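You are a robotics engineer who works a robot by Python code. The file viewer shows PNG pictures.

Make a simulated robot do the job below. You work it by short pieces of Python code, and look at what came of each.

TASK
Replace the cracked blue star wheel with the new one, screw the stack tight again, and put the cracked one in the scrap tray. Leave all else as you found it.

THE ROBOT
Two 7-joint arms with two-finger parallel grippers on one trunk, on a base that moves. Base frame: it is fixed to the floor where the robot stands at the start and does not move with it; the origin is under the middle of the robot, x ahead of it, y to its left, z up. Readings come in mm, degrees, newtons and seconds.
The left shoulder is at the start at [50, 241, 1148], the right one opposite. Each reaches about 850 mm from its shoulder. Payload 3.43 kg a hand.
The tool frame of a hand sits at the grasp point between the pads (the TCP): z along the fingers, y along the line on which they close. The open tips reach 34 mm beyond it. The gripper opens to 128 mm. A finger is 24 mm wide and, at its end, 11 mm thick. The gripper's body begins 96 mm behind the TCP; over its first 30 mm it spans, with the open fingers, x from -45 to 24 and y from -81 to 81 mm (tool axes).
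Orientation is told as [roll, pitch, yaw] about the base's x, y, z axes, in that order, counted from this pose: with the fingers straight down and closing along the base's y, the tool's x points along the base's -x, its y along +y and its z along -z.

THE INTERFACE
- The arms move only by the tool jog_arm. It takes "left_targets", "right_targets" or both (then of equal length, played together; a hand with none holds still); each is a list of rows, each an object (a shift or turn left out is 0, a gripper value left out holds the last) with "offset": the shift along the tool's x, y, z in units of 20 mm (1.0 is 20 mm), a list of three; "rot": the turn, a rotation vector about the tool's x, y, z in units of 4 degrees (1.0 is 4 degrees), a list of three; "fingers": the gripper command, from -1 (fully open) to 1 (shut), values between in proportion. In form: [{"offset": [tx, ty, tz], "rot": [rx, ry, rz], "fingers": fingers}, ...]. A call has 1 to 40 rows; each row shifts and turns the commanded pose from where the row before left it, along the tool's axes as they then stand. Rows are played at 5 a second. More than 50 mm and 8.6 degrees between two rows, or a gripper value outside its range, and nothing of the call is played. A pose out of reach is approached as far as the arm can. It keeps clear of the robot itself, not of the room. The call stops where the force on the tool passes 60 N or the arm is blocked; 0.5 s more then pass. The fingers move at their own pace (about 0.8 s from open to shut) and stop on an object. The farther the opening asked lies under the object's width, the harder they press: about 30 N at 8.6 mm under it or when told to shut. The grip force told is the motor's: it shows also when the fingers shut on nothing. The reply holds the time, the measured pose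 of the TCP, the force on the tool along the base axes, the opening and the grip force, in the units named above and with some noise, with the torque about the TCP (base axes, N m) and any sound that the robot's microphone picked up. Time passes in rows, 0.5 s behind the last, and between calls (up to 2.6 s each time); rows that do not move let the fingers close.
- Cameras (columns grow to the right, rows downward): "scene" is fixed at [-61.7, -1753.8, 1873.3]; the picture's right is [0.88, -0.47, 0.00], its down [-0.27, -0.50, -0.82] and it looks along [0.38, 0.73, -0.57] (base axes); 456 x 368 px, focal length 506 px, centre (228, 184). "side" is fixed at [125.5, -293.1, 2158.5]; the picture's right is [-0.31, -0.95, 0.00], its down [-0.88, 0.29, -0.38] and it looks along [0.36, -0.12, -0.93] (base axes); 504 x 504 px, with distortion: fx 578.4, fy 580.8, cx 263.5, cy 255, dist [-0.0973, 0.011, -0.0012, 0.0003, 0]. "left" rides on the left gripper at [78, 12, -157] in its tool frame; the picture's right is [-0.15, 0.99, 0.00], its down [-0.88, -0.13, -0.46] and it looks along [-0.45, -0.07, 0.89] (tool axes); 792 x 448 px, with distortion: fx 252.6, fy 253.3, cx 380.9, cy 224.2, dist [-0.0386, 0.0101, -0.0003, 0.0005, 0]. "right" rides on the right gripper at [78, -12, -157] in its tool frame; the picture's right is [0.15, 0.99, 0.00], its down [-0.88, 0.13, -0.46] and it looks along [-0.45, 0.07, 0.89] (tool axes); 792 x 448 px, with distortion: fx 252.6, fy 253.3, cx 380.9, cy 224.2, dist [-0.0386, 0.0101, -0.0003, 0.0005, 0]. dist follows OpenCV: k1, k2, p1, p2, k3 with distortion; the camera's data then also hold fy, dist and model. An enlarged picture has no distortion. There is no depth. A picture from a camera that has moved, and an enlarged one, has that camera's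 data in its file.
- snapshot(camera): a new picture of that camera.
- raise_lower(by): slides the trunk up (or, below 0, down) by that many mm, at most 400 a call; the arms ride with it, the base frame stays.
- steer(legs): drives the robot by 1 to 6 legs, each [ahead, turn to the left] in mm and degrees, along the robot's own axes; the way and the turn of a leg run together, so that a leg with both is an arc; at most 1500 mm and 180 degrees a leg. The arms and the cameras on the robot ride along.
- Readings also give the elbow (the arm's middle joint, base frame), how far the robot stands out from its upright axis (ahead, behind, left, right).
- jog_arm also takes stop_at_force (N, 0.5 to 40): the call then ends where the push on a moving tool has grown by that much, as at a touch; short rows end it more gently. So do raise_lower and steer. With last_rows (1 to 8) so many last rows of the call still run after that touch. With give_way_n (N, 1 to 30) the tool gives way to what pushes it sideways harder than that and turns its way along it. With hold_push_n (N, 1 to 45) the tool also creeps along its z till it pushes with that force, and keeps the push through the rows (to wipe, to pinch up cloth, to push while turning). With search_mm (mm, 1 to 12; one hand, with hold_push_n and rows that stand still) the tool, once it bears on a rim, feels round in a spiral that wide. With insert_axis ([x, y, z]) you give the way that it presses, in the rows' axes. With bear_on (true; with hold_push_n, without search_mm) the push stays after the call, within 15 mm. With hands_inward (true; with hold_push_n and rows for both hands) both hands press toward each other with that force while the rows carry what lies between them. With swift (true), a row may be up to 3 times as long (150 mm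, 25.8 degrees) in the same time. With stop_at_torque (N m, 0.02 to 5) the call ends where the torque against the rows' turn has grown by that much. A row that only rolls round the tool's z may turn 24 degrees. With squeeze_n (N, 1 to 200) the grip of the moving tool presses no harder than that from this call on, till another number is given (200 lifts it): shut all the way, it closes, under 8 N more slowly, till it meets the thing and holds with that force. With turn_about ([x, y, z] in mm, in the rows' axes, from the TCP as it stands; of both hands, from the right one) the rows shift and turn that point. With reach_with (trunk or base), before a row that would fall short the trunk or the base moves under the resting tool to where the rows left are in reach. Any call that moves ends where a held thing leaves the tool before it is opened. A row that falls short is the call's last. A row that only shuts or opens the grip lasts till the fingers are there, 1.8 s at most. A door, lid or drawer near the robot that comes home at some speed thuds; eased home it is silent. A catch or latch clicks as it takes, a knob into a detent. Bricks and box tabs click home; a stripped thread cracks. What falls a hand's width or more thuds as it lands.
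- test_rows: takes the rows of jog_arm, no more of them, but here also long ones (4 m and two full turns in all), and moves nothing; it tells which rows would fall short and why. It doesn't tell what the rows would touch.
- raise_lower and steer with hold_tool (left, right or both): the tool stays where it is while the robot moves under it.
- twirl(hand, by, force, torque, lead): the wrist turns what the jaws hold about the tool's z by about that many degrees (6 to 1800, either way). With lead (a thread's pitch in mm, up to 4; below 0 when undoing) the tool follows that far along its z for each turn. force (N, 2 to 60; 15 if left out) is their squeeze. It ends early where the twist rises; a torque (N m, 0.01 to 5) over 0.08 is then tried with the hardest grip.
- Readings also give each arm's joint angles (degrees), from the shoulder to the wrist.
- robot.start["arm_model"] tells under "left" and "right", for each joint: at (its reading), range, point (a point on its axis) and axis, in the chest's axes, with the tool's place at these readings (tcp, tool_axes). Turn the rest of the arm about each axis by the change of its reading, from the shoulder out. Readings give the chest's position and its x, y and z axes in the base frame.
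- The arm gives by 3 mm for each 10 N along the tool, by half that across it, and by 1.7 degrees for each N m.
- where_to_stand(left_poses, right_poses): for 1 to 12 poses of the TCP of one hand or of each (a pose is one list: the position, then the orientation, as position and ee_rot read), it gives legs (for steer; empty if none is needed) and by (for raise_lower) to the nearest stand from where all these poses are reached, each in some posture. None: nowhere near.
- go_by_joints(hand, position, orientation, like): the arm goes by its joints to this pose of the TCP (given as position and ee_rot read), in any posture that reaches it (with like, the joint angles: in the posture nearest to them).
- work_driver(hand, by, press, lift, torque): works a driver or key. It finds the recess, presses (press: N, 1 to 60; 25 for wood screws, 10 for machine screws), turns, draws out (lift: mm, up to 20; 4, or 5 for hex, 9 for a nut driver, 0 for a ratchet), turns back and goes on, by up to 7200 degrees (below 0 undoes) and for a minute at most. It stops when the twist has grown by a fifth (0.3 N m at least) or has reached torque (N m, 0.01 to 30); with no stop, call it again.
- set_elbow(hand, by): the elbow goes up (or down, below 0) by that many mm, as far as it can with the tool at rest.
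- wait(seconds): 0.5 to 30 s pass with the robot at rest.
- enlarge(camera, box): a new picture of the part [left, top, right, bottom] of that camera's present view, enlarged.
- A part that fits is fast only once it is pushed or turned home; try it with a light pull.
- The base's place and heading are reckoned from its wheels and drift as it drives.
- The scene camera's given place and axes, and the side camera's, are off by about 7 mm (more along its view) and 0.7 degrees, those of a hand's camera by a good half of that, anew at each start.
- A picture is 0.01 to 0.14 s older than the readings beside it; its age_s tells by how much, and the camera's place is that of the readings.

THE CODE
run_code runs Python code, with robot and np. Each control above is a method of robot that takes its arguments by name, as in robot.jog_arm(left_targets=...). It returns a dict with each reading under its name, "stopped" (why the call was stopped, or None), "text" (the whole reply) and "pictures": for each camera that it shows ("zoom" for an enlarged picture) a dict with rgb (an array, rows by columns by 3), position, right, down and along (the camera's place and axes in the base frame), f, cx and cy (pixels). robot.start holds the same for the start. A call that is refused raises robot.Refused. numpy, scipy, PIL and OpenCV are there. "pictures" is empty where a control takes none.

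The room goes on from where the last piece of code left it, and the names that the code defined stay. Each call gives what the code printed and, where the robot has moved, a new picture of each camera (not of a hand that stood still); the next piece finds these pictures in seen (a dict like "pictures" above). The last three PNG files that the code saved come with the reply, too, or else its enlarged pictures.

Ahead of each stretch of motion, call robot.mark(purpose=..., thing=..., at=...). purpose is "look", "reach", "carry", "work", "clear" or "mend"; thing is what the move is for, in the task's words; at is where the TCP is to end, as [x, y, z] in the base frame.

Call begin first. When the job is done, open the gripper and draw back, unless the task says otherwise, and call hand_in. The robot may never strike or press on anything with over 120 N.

Request:
begin()

```text
The code runs in /workdir/runs/start0.
t: 0.0
left_position: [440.5, -21.2, 1042.9]
left_ee_rot: [0.0, 0.0, 0.0]
left_wrist_force: [-0.2, 0.0, -0.2]
left_moment: [0.02, 0.0, -0.01]
left_grip_width: 128.0
left_grasp_force: 0.0
left_joint angles: [109.1, 7.3, -90.7, 81.5, -71.6, 94.5, -105.2]
left_elbow: [340.8, 261.0, 1249.0]
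right_position: [321.9, -441.0, 1104.7]
right_ee_rot: [0.1, 0.0, 0.0]
right_wrist_force: [0.0, -0.9, 0.3]
right_moment: [0.0, 0.03, 0.0]
right_grip_width: 128.0
right_grasp_force: 0.0
right_joint angles: [10.1, 107.5, 13.8, 108.5, -65.0, 106.3, -157.3]
right_elbow: [53.9, -536.0, 1248.4]
trunk travel left (down, up): [-319.0, 82.0]
robot x, y, heading: [1.7, 3.3, -0.1]
stands out: [485.0, 280.0, 316.0, 603.0]
chest position: [-0.1, 0.5, 1147.8]
chest axes: [[1.0, 0.0, 0.0], [0.0, 1.0, 0.0], [0.0, 0.0, 1.0]]
at 0 s; pictures: scene, right, left, side
```

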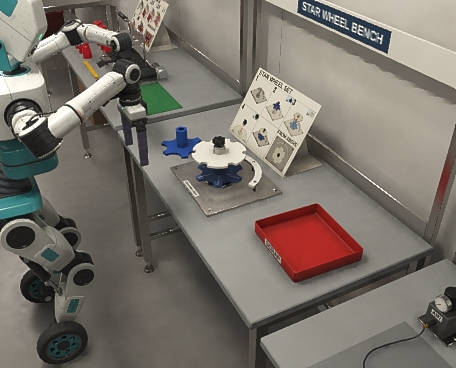

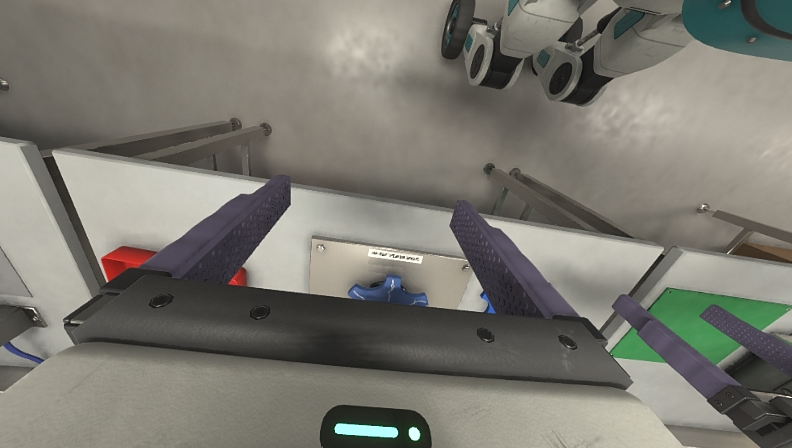

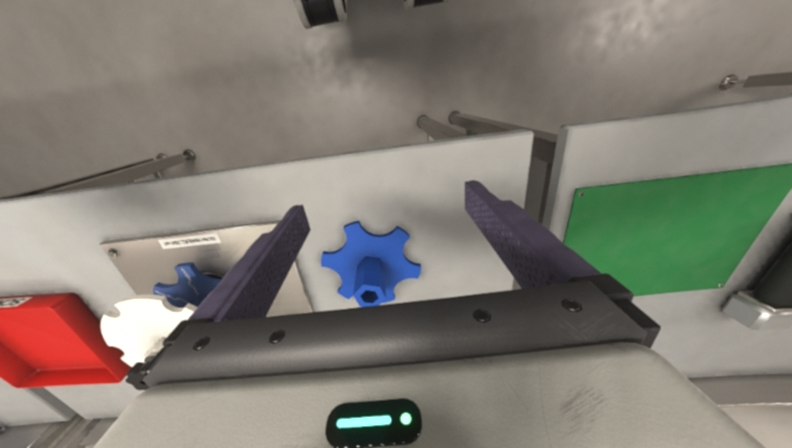

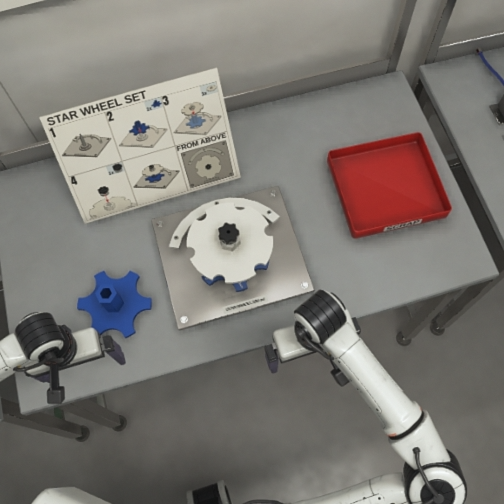

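```python
from PIL import Image
def sv(p,name):
    Image.fromarray(np.asarray(p['rgb']).astype(np.uint8)).save(name)
r=robot.enlarge(camera='side',box=[35,60,250,230]); sv(r['pictures']['zoom'],'a.png')
print({k:v for k,v in r['pictures']['zoom'].items() if k!='rgb'}, r['pictures']['zoom']['rgb'].shape)
r=robot.enlarge(camera='side',box=[145,175,320,335]); sv(r['pictures']['zoom'],'b.png')
r=robot.enlarge(camera='scene',box=[155,115,285,220]); sv(r['pictures']['zoom'],'c.png')
print(robot.start['arm_model'])
```

```text
{'position': array([ 125.5, -293.1, 2158.5]), 'right': array([-0.3129, -0.9498,  0.    ]), 'down': array([-0.8803,  0.29  , -0.3755]), 'along': array([ 0.3566, -0.1175, -0.9268]), 'f': 1318.1, 'cx': 534.8, 'cy': 507.2, 'age_s': 0.12} (504, 504, 3)
{'left': {'at': [109.05, 7.33, -90.66, 81.53, -71.56, 94.48, -105.19], 'range': [[-66.0, 170.0], [-23.0, 147.0], [-147.0, 147.0], [2.0, 144.0], [-164.0, 164.0], [-115.0, 115.0], [-172.0, 172.0]], 'point': [[50.0, 176.7, 0.0], [50.0, 241.1, 0.0], [137.2, 253.0, 30.1], [343.1, 260.9, 101.0], [386.4, 174.0, 114.8], [439.6, -22.3, 130.7], [439.7, -22.3, 75.7]], 'axis': [[0.0, -1.0, 0.0], [-0.3264, 0.0, 0.9452], [-0.9375, -0.1276, -0.3237], [0.325, 0.0115, -0.9457], [-0.2612, 0.9621, -0.0781], [0.9651, 0.262, 0.0003], [-0.0003, 0.0, 1.0]], 'slides': [False, False, False, False, False, False, False], 'tcp': [439.7, -22.3, -105.3], 'tool_axes': [[-1.0, 0.0001, -0.0003], [0.0001, 1.0, 0.0], [0.0003, 0.0, -1.0]]}, 'right': {'at': [10.11, 107.51, 13.83, 108.48, -64.98, 106.29, -157.34], 'range': [[-66.0, 170.0], [-23.0, 147.0], [-147.0, 147.0], [2.0, 144.0], [-164.0, 164.0], [-115.0, 115.0], [-172.0, 172.0]], 'point': [[50.0, -176.8, 0.0], [50.0, -241.2, 0.0], [45.1, -329.8, 27.5], [51.9, -535.3, 99.7], [141.7, -517.4,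 134.8], [322.4, -441.8, 192.0], [322.4, -441.8, 137.0]], 'axis': [[0.0, -1.0, 0.0], [-0.9845, 0.0, -0.1756], [-0.0528, -0.9537, 0.2962], [-0.3979, 0.2922, 0.8697], [0.8854, 0.3705, 0.2806], [-0.386, 0.9225, -0.0002], [0.0002, -0.0001, -1.0]], 'slides': [False, False, False, False, False, False, False], 'tcp': [322.4, -441.9, -44.0], 'tool_axes': [[-1.0, -0.0007, -0.0002], [-0.0007, 1.0, -0.0001], [0.0002, -0.0001, -1.0]]}}
at 0 s; pictures: a.png, b.png, c.png
```

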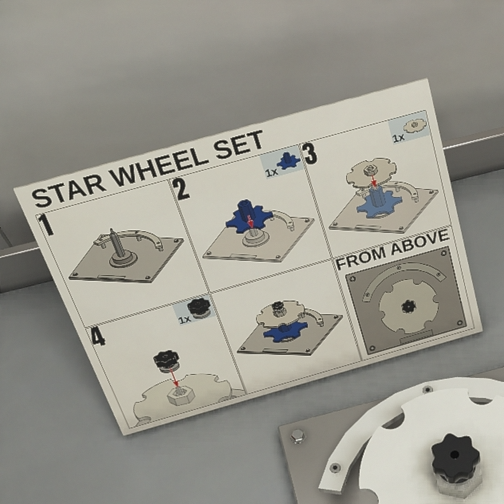

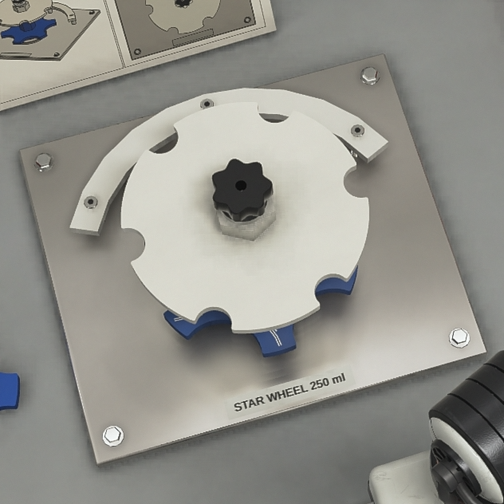

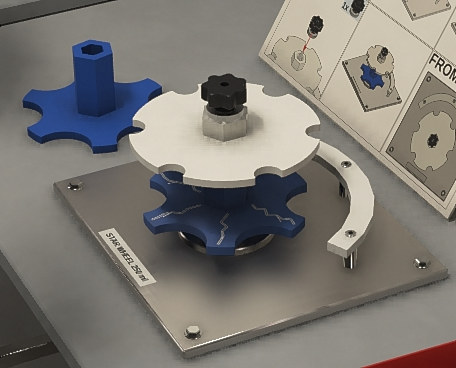

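```python
def zoom(cam,box,name=None,scale=2):
    r=robot.enlarge(camera=cam,box=box); p=r['pictures']['zoom']
    if name:
        im=Image.fromarray(np.asarray(p['rgb']).astype(np.uint8))
        im.resize((im.width*scale,im.height*scale),Image.LANCZOS).save(name)
    return p
zoom('side',[45,100,130,185],'a.png')
zoom('side',[110,80,230,200],'b.png')
zoom('side',[65,140,185,260],'c.png');
```

```text
at 0 s; pictures: a.png, b.png, c.png
```

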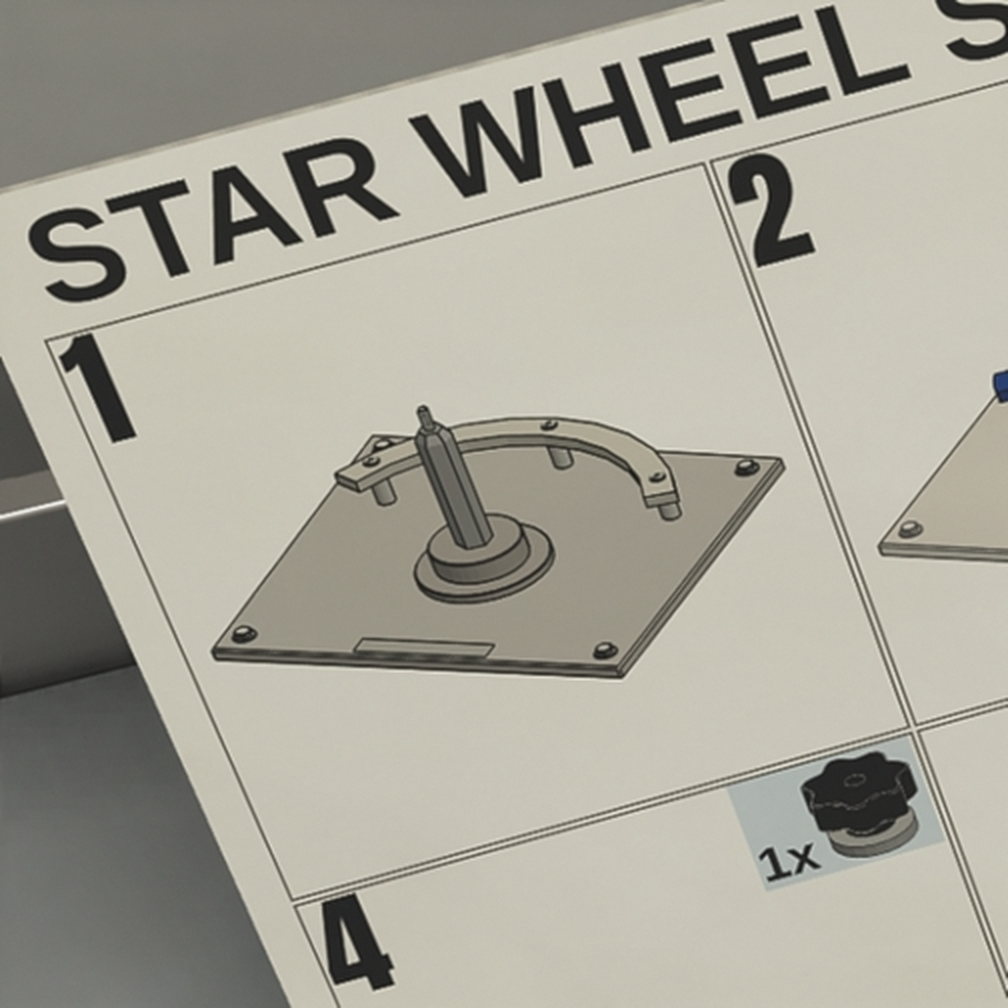

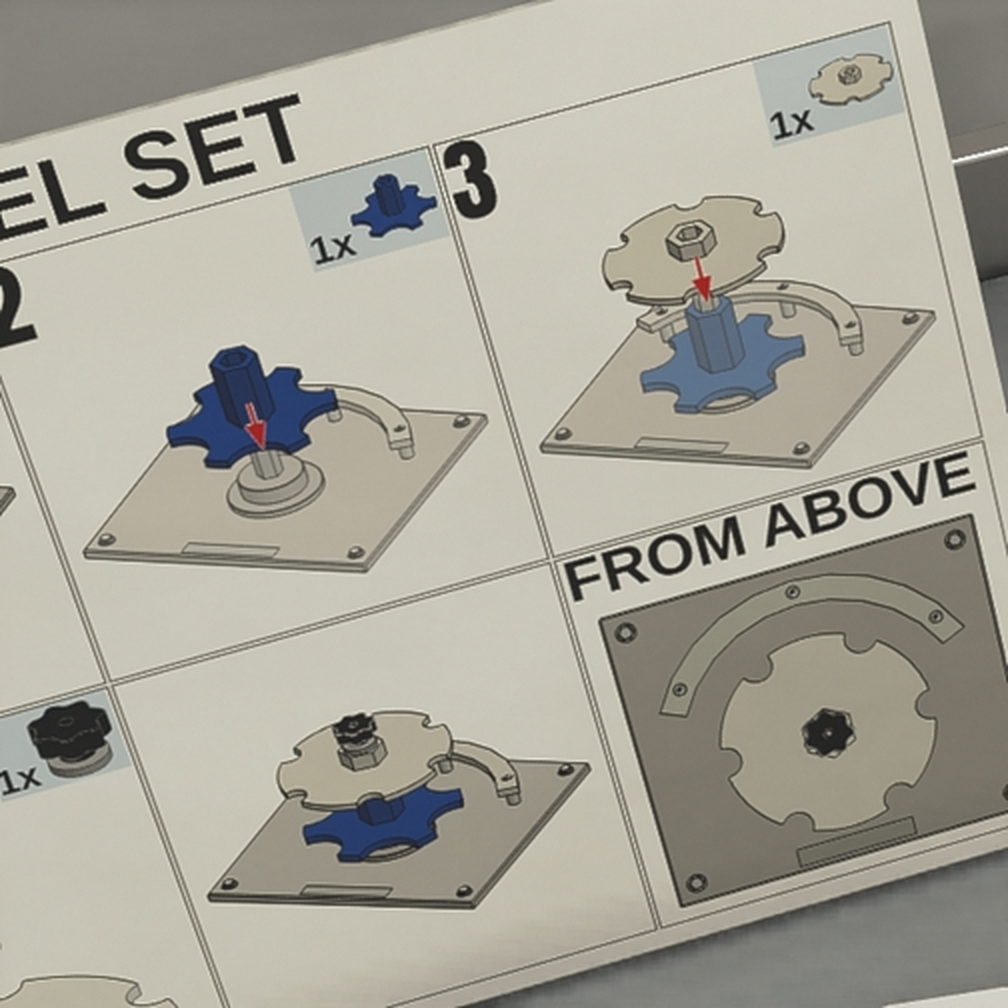

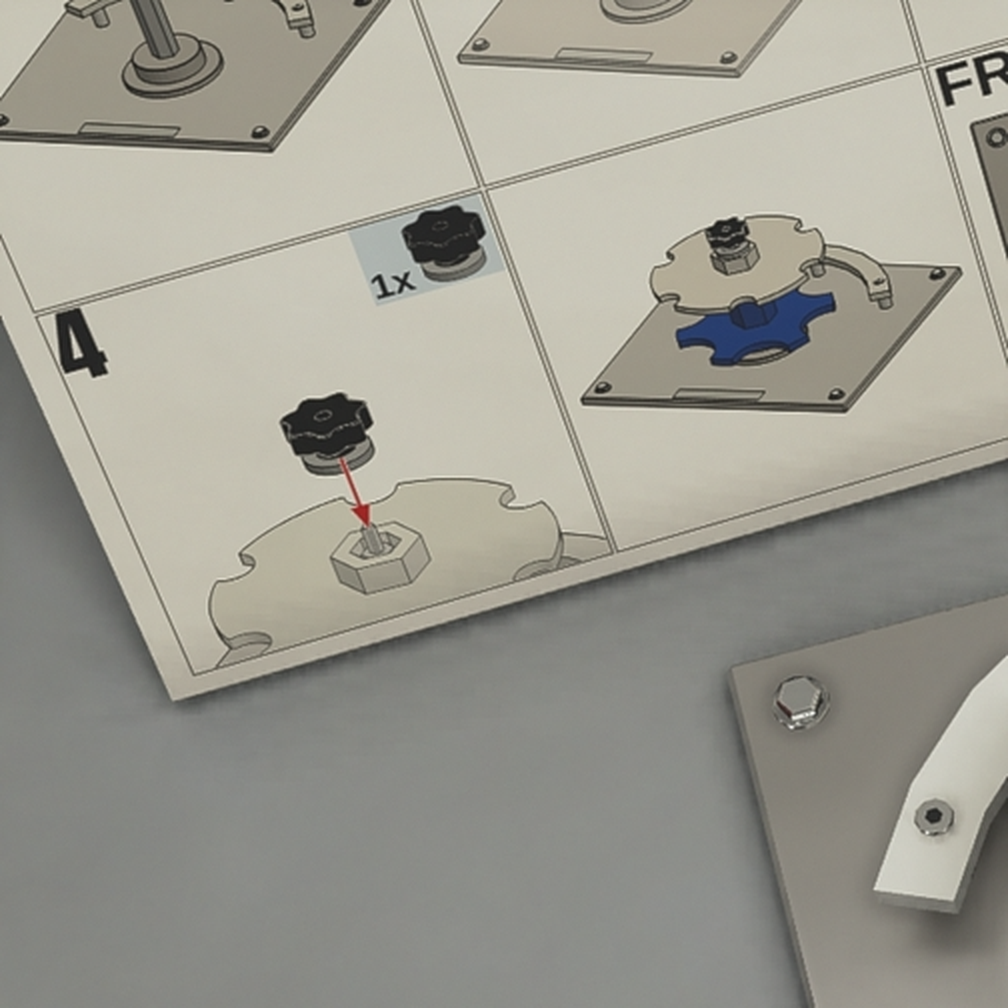

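```python
Z={}
Z['side_stack']=zoom('side',[182,195,278,291],'a.png')
Z['scene_stack']=zoom('scene',[182,128,262,193],'b.png')
Z['side_new']=zoom('side',[73,260,157,344],'c.png')
for k,p in Z.items(): print(k,{a:v for a,v in p.items() if a!='rgb'},p['rgb'].shape)
for k,p in robot.start['pictures'].items(): print(k,{a:v for a,v in p.items() if a!='rgb'},p['rgb'].shape)
```

```text
side_stack {'position': array([ 125.5, -293.1, 2158.5]), 'right': array([-0.3129, -0.9498,  0.    ]), 'down': array([-0.8803,  0.29  , -0.3755]), 'along': array([ 0.3566, -0.1175, -0.9268]), 'f': 3028.6, 'cx': 428.0, 'cy': 314.6, 'age_s': 0.12} (504, 504, 3)
scene_stack {'position': array([  -61.7, -1753.8,  1873.3]), 'right': array([ 0.8844, -0.4668,  0.    ]), 'down': array([-0.266 , -0.504 , -0.8217]), 'along': array([ 0.3836,  0.7267, -0.5699]), 'f': 2862.1, 'cx': 262.0, 'cy': 317.0, 'age_s': 0.129} (368, 456, 3)
side_new {'position': array([ 125.5, -293.1, 2158.5]), 'right': array([-0.3129, -0.9498,  0.    ]), 'down': array([-0.8803,  0.29  , -0.3755]), 'along': array([ 0.3566, -0.1175, -0.9268]), 'f': 3381.5, 'cx': 1129.0, 'cy': -25.6, 'age_s': 0.12} (504, 504, 3)
scene {'position': array([  -61.7, -1753.8,  1873.3]), 'right': array([ 0.8844, -0.4668,  0.    ]), 'down': array([-0.266 , -0.504 , -0.8217]), 'along': array([ 0.3836,  0.7267, -0.5699]), 'f': 505.5, 'cx': 228.0, 'cy': 184.0, 'age_s': 0.129} (368, 456, 3)
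right {'position': array([ 243.9, -453.6, 1260.1]), 'right': array([-1.473e-01,  9.891e-01,  7.000e-04]), 'down': array([0.8802, 0.1307, 0.4564]), 'along': array([ 0.4513,  0.0679, -0.8898]), 'f': 252.6, 'cx': 380.9, 'cy': 224.2, 'fy': 253.3, 'dist': array([-0.0386,  0.0101, -0.0003,  0.0005,  0.    ]), 'model': 'radial', 'age_s': 0.038} (448, 792, 3)
left {'position': array([ 362.3,  -10.7, 1200. ]), 'right': array([1.462e-01, 9.893e-01, 9.000e-04]), 'down': array([ 0.8799, -0.1304,  0.457 ]), 'along': array([ 0.4522, -0.066 , -0.8895]), 'f': 252.6, 'cx': 380.9, 'cy': 224.2, 'fy': 253.3, 'dist': array([-0.0386,  0.0101, -0.0003,  0.0005,  0.    ]), 'model': 'radial', 'age_s': 0.042} (448, 792, 3)
side {'position': array([ 125.5, -293.1, 2158.5]), 'right': array([-0.3129, -0.9498,  0.    ]), 'down': array([-0.8803,  0.29  , -0.3755]), 'along': array([ 0.3566, -0.1175, -0.9268]), 'f': 578.4, 'cx': 263.5, 'cy': 255.0, 'fy': 580.8, 'dist': array([-0.0973,  0.011 , -0.0012,  0.0003,  0.    ]), 'model': 'radial', 'age_s': 0.12} (504, 504, 3)
at 0 s; pictures: a.png, b.png, c.png
```

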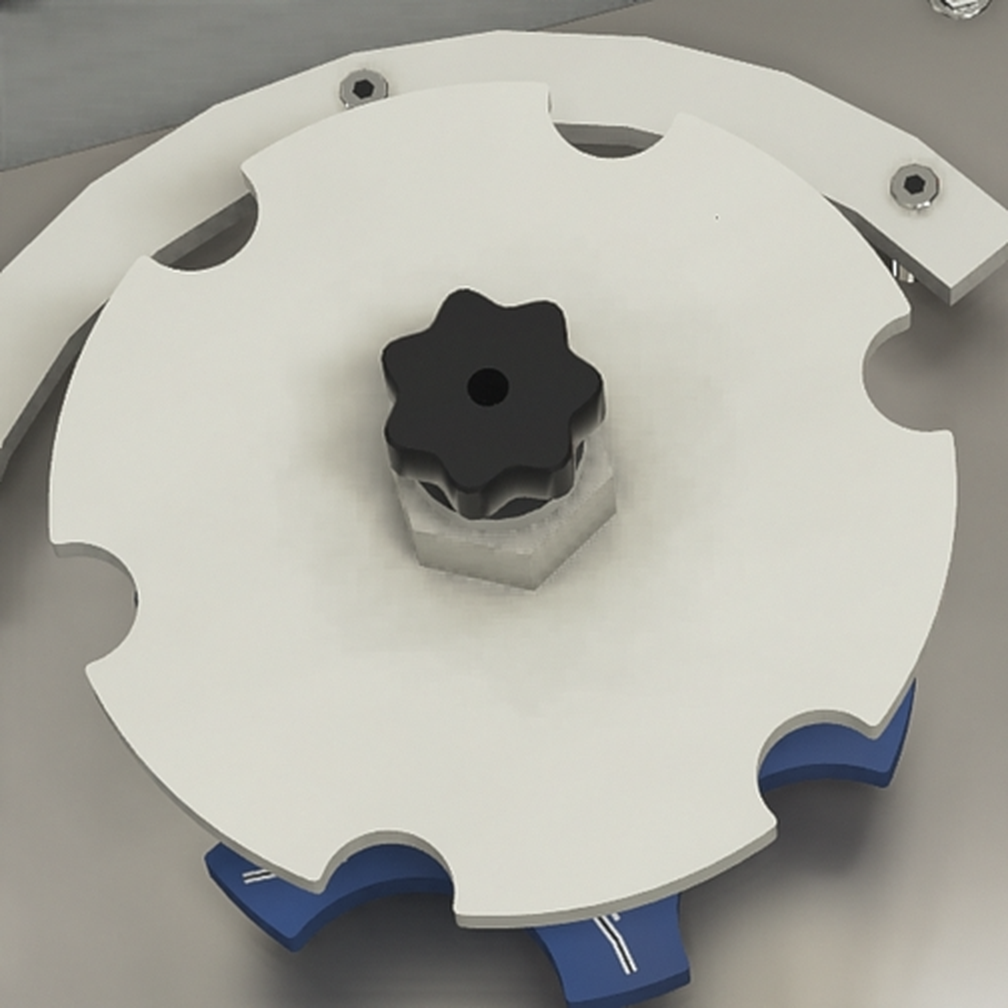

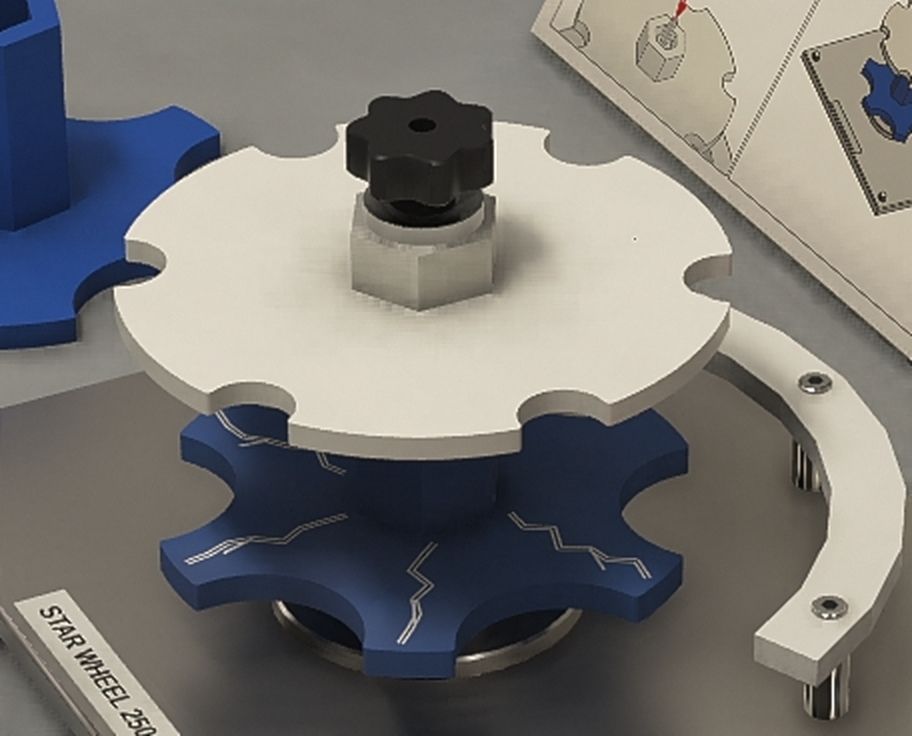

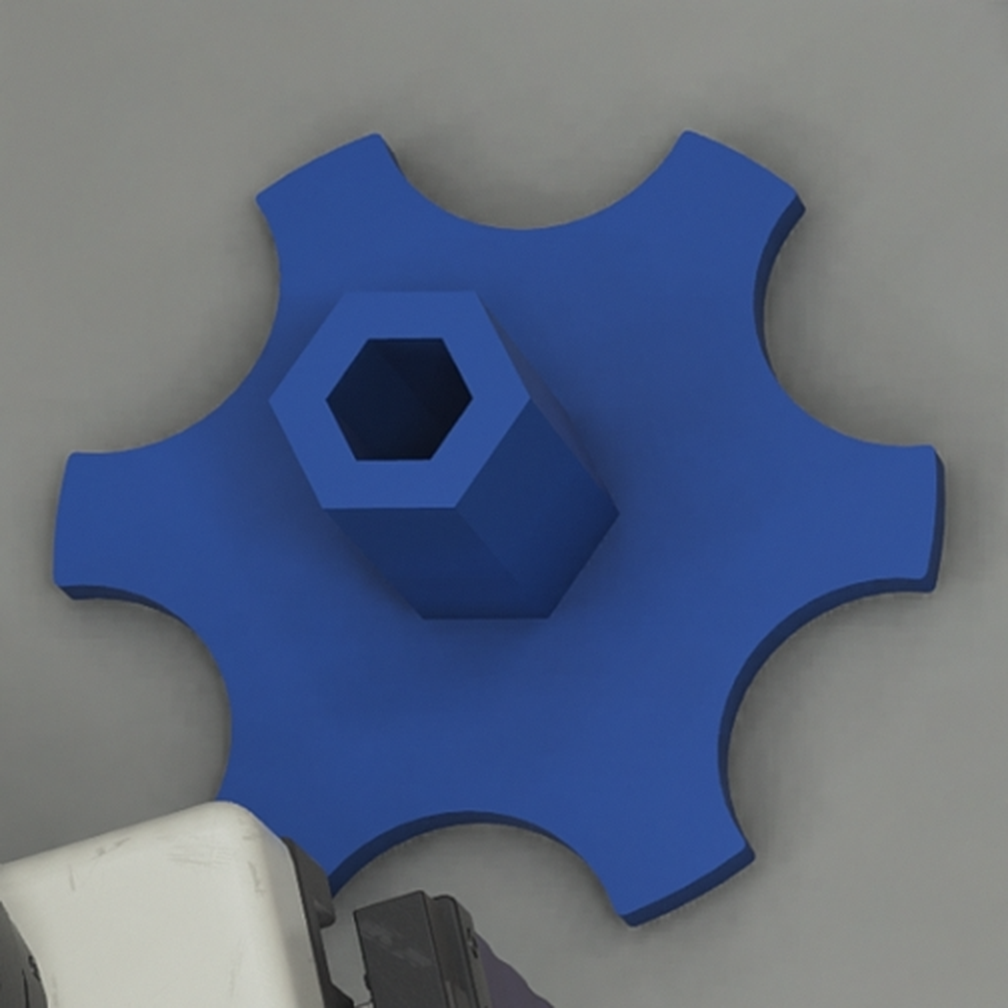

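```python
Z['left_new']=zoom('left',[305,205,437,320],'a.png')
Z['left_stack']=zoom('left',[85,215,325,380],'b.png')
Z['right_stack']=zoom('right',[295,220,505,330],'c.png')
for k in ['left_new','left_stack','right_stack']: p=Z[k];print(k,{a:v for a,v in p.items() if a!='rgb'},p['rgb'].shape)
```

```text
left_new {'position': array([ 362.3,  -10.7, 1200. ]), 'right': array([1.462e-01, 9.893e-01, 9.000e-04]), 'down': array([ 0.8799, -0.1304,  0.457 ]), 'along': array([ 0.4522, -0.066 , -0.8895]), 'f': 976.7, 'cx': 434.9, 'cy': 74.1, 'age_s': 0.042} (447, 792, 3)
left_stack {'position': array([ 362.3,  -10.7, 1200. ]), 'right': array([1.462e-01, 9.893e-01, 9.000e-04]), 'down': array([ 0.8799, -0.1304,  0.457 ]), 'along': array([ 0.4522, -0.066 , -0.8895]), 'f': 659.7, 'cx': 871.3, 'cy': 24.5, 'age_s': 0.042} (447, 792, 3)
right_stack {'position': array([ 243.9, -453.6, 1260.1]), 'right': array([-1.473e-01,  9.891e-01,  7.000e-04]), 'down': array([0.8802, 0.1307, 0.4564]), 'along': array([ 0.4513,  0.0679, -0.8898]), 'f': 940.3, 'cx': 323.5, 'cy': 32.0, 'age_s': 0.038} (447, 792, 3)
at 0 s; pictures: a.png, b.png, c.png
```

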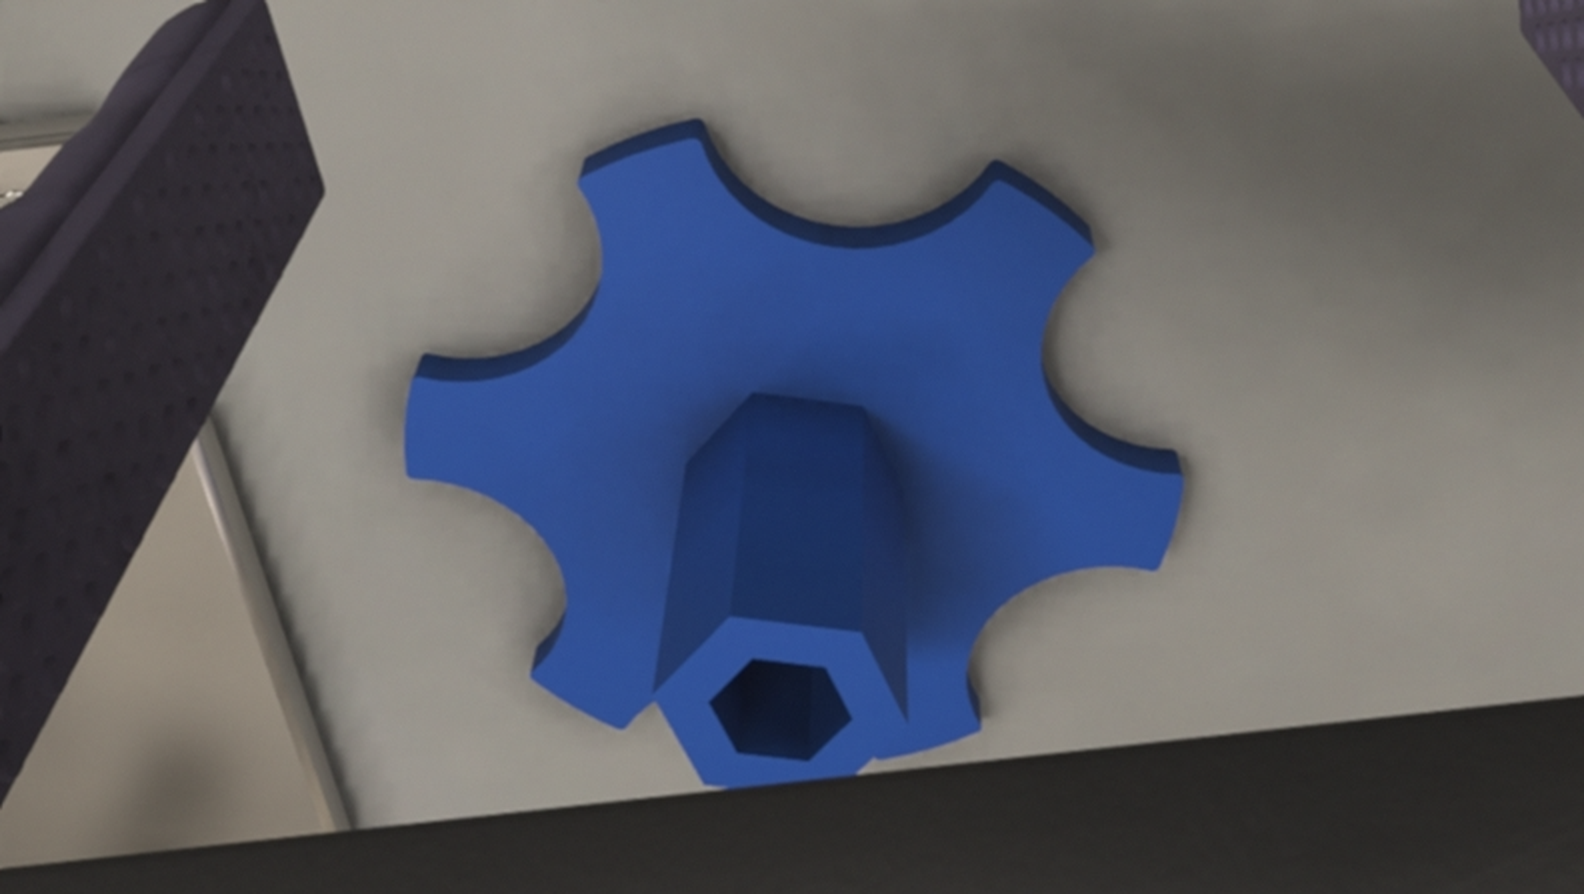

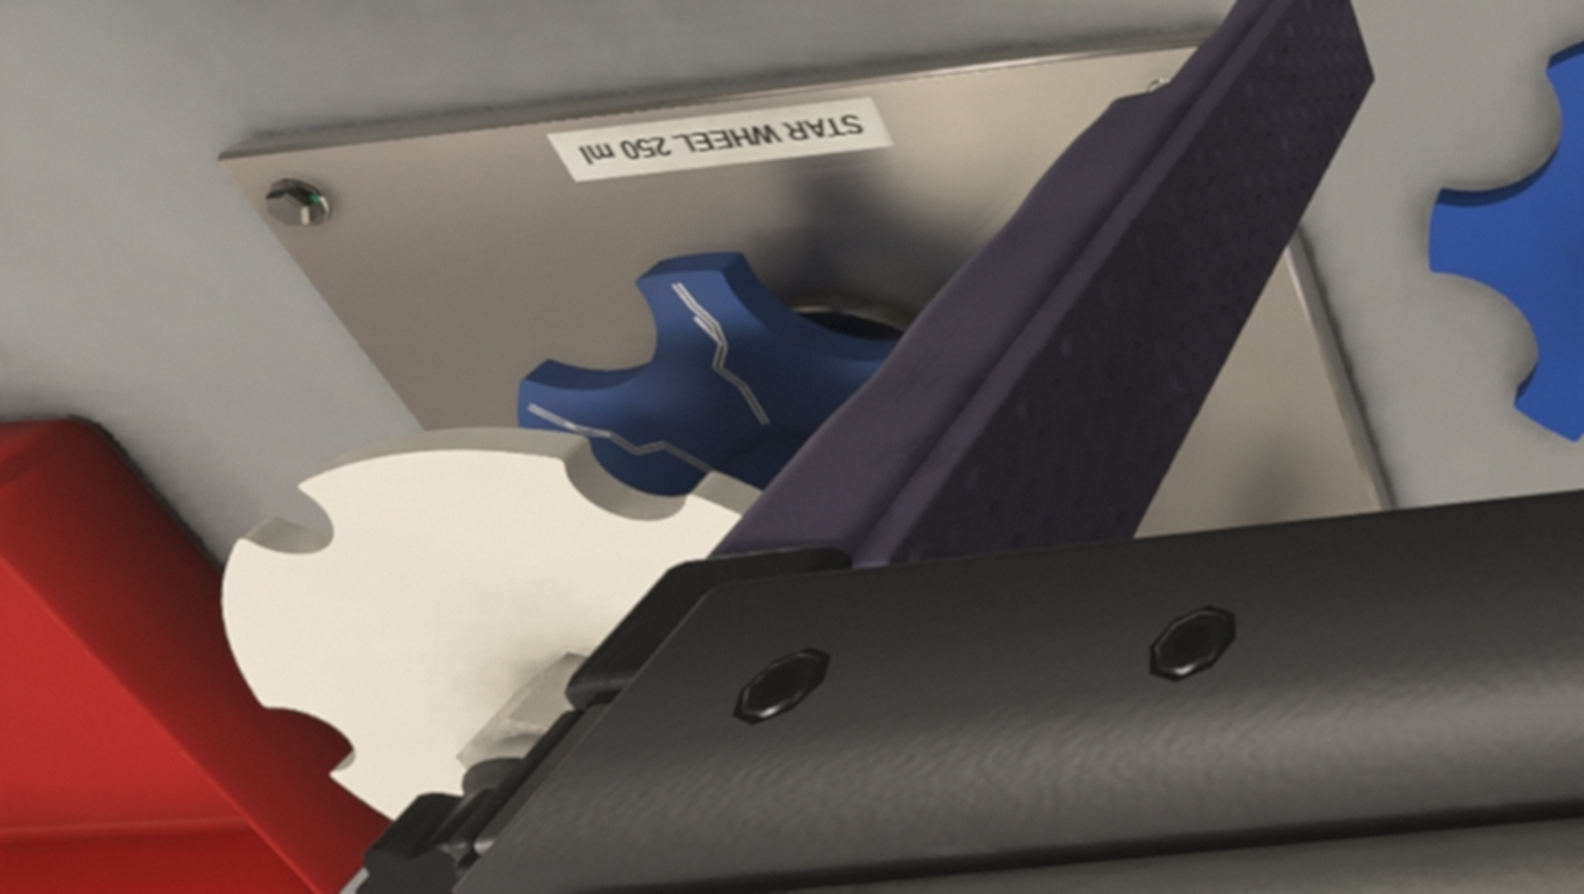

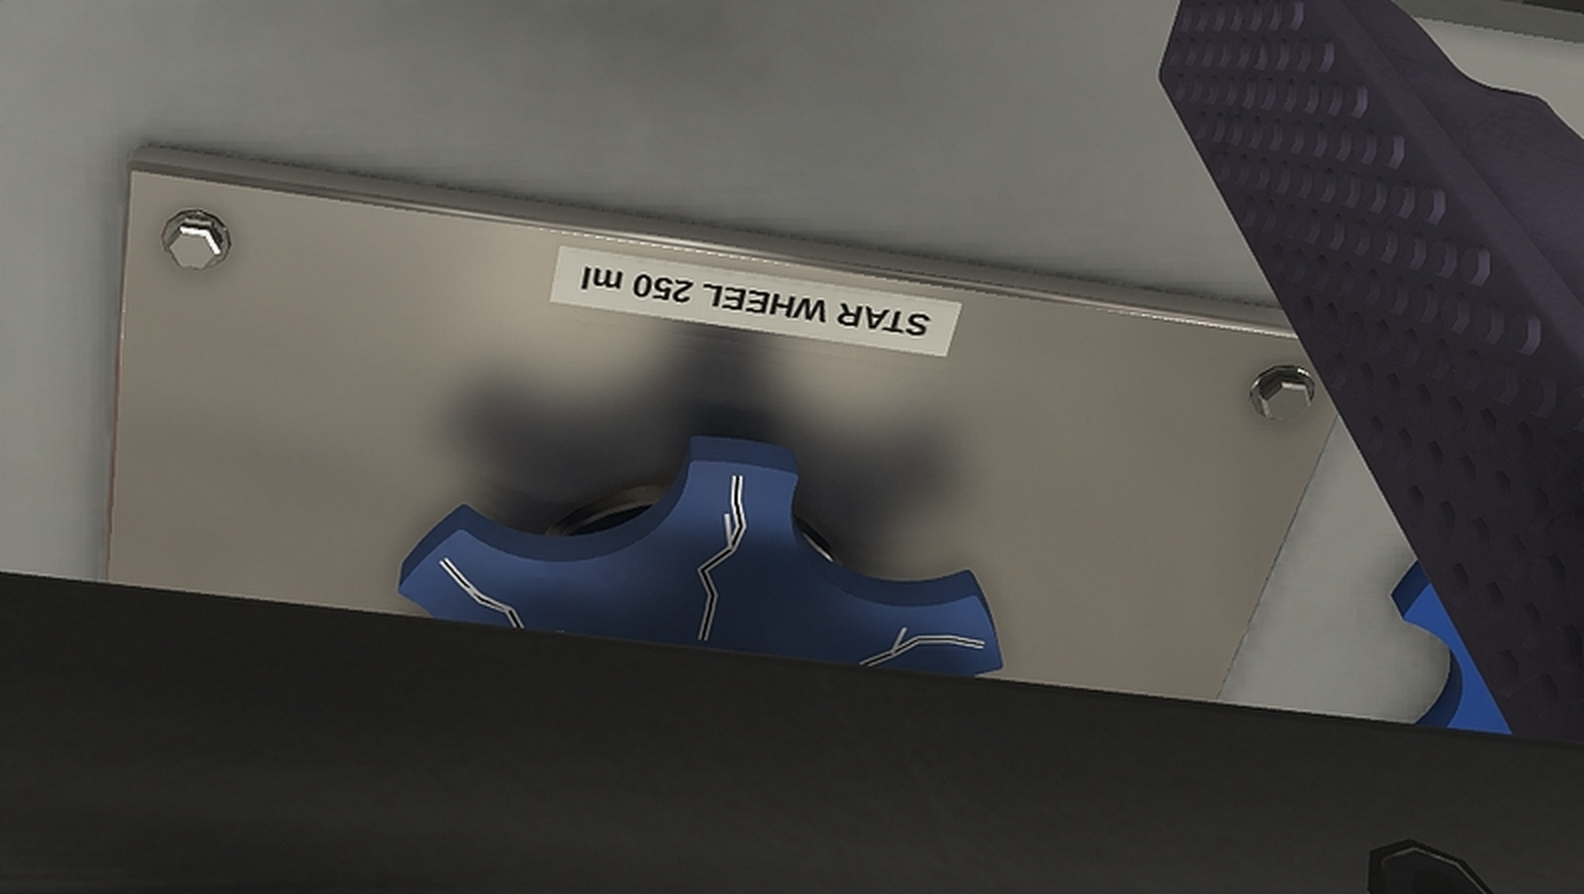

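```python
Z['side_plate']=zoom('side',[145,170,320,345],'a.png',3)
Z['scene_plate']=zoom('scene',[165,128,287,226],'b.png',3)
Z['scene_new']=zoom('scene',[150,112,226,173],'c.png',3)
```

```text
at 0 s; pictures: a.png, b.png, c.png
```

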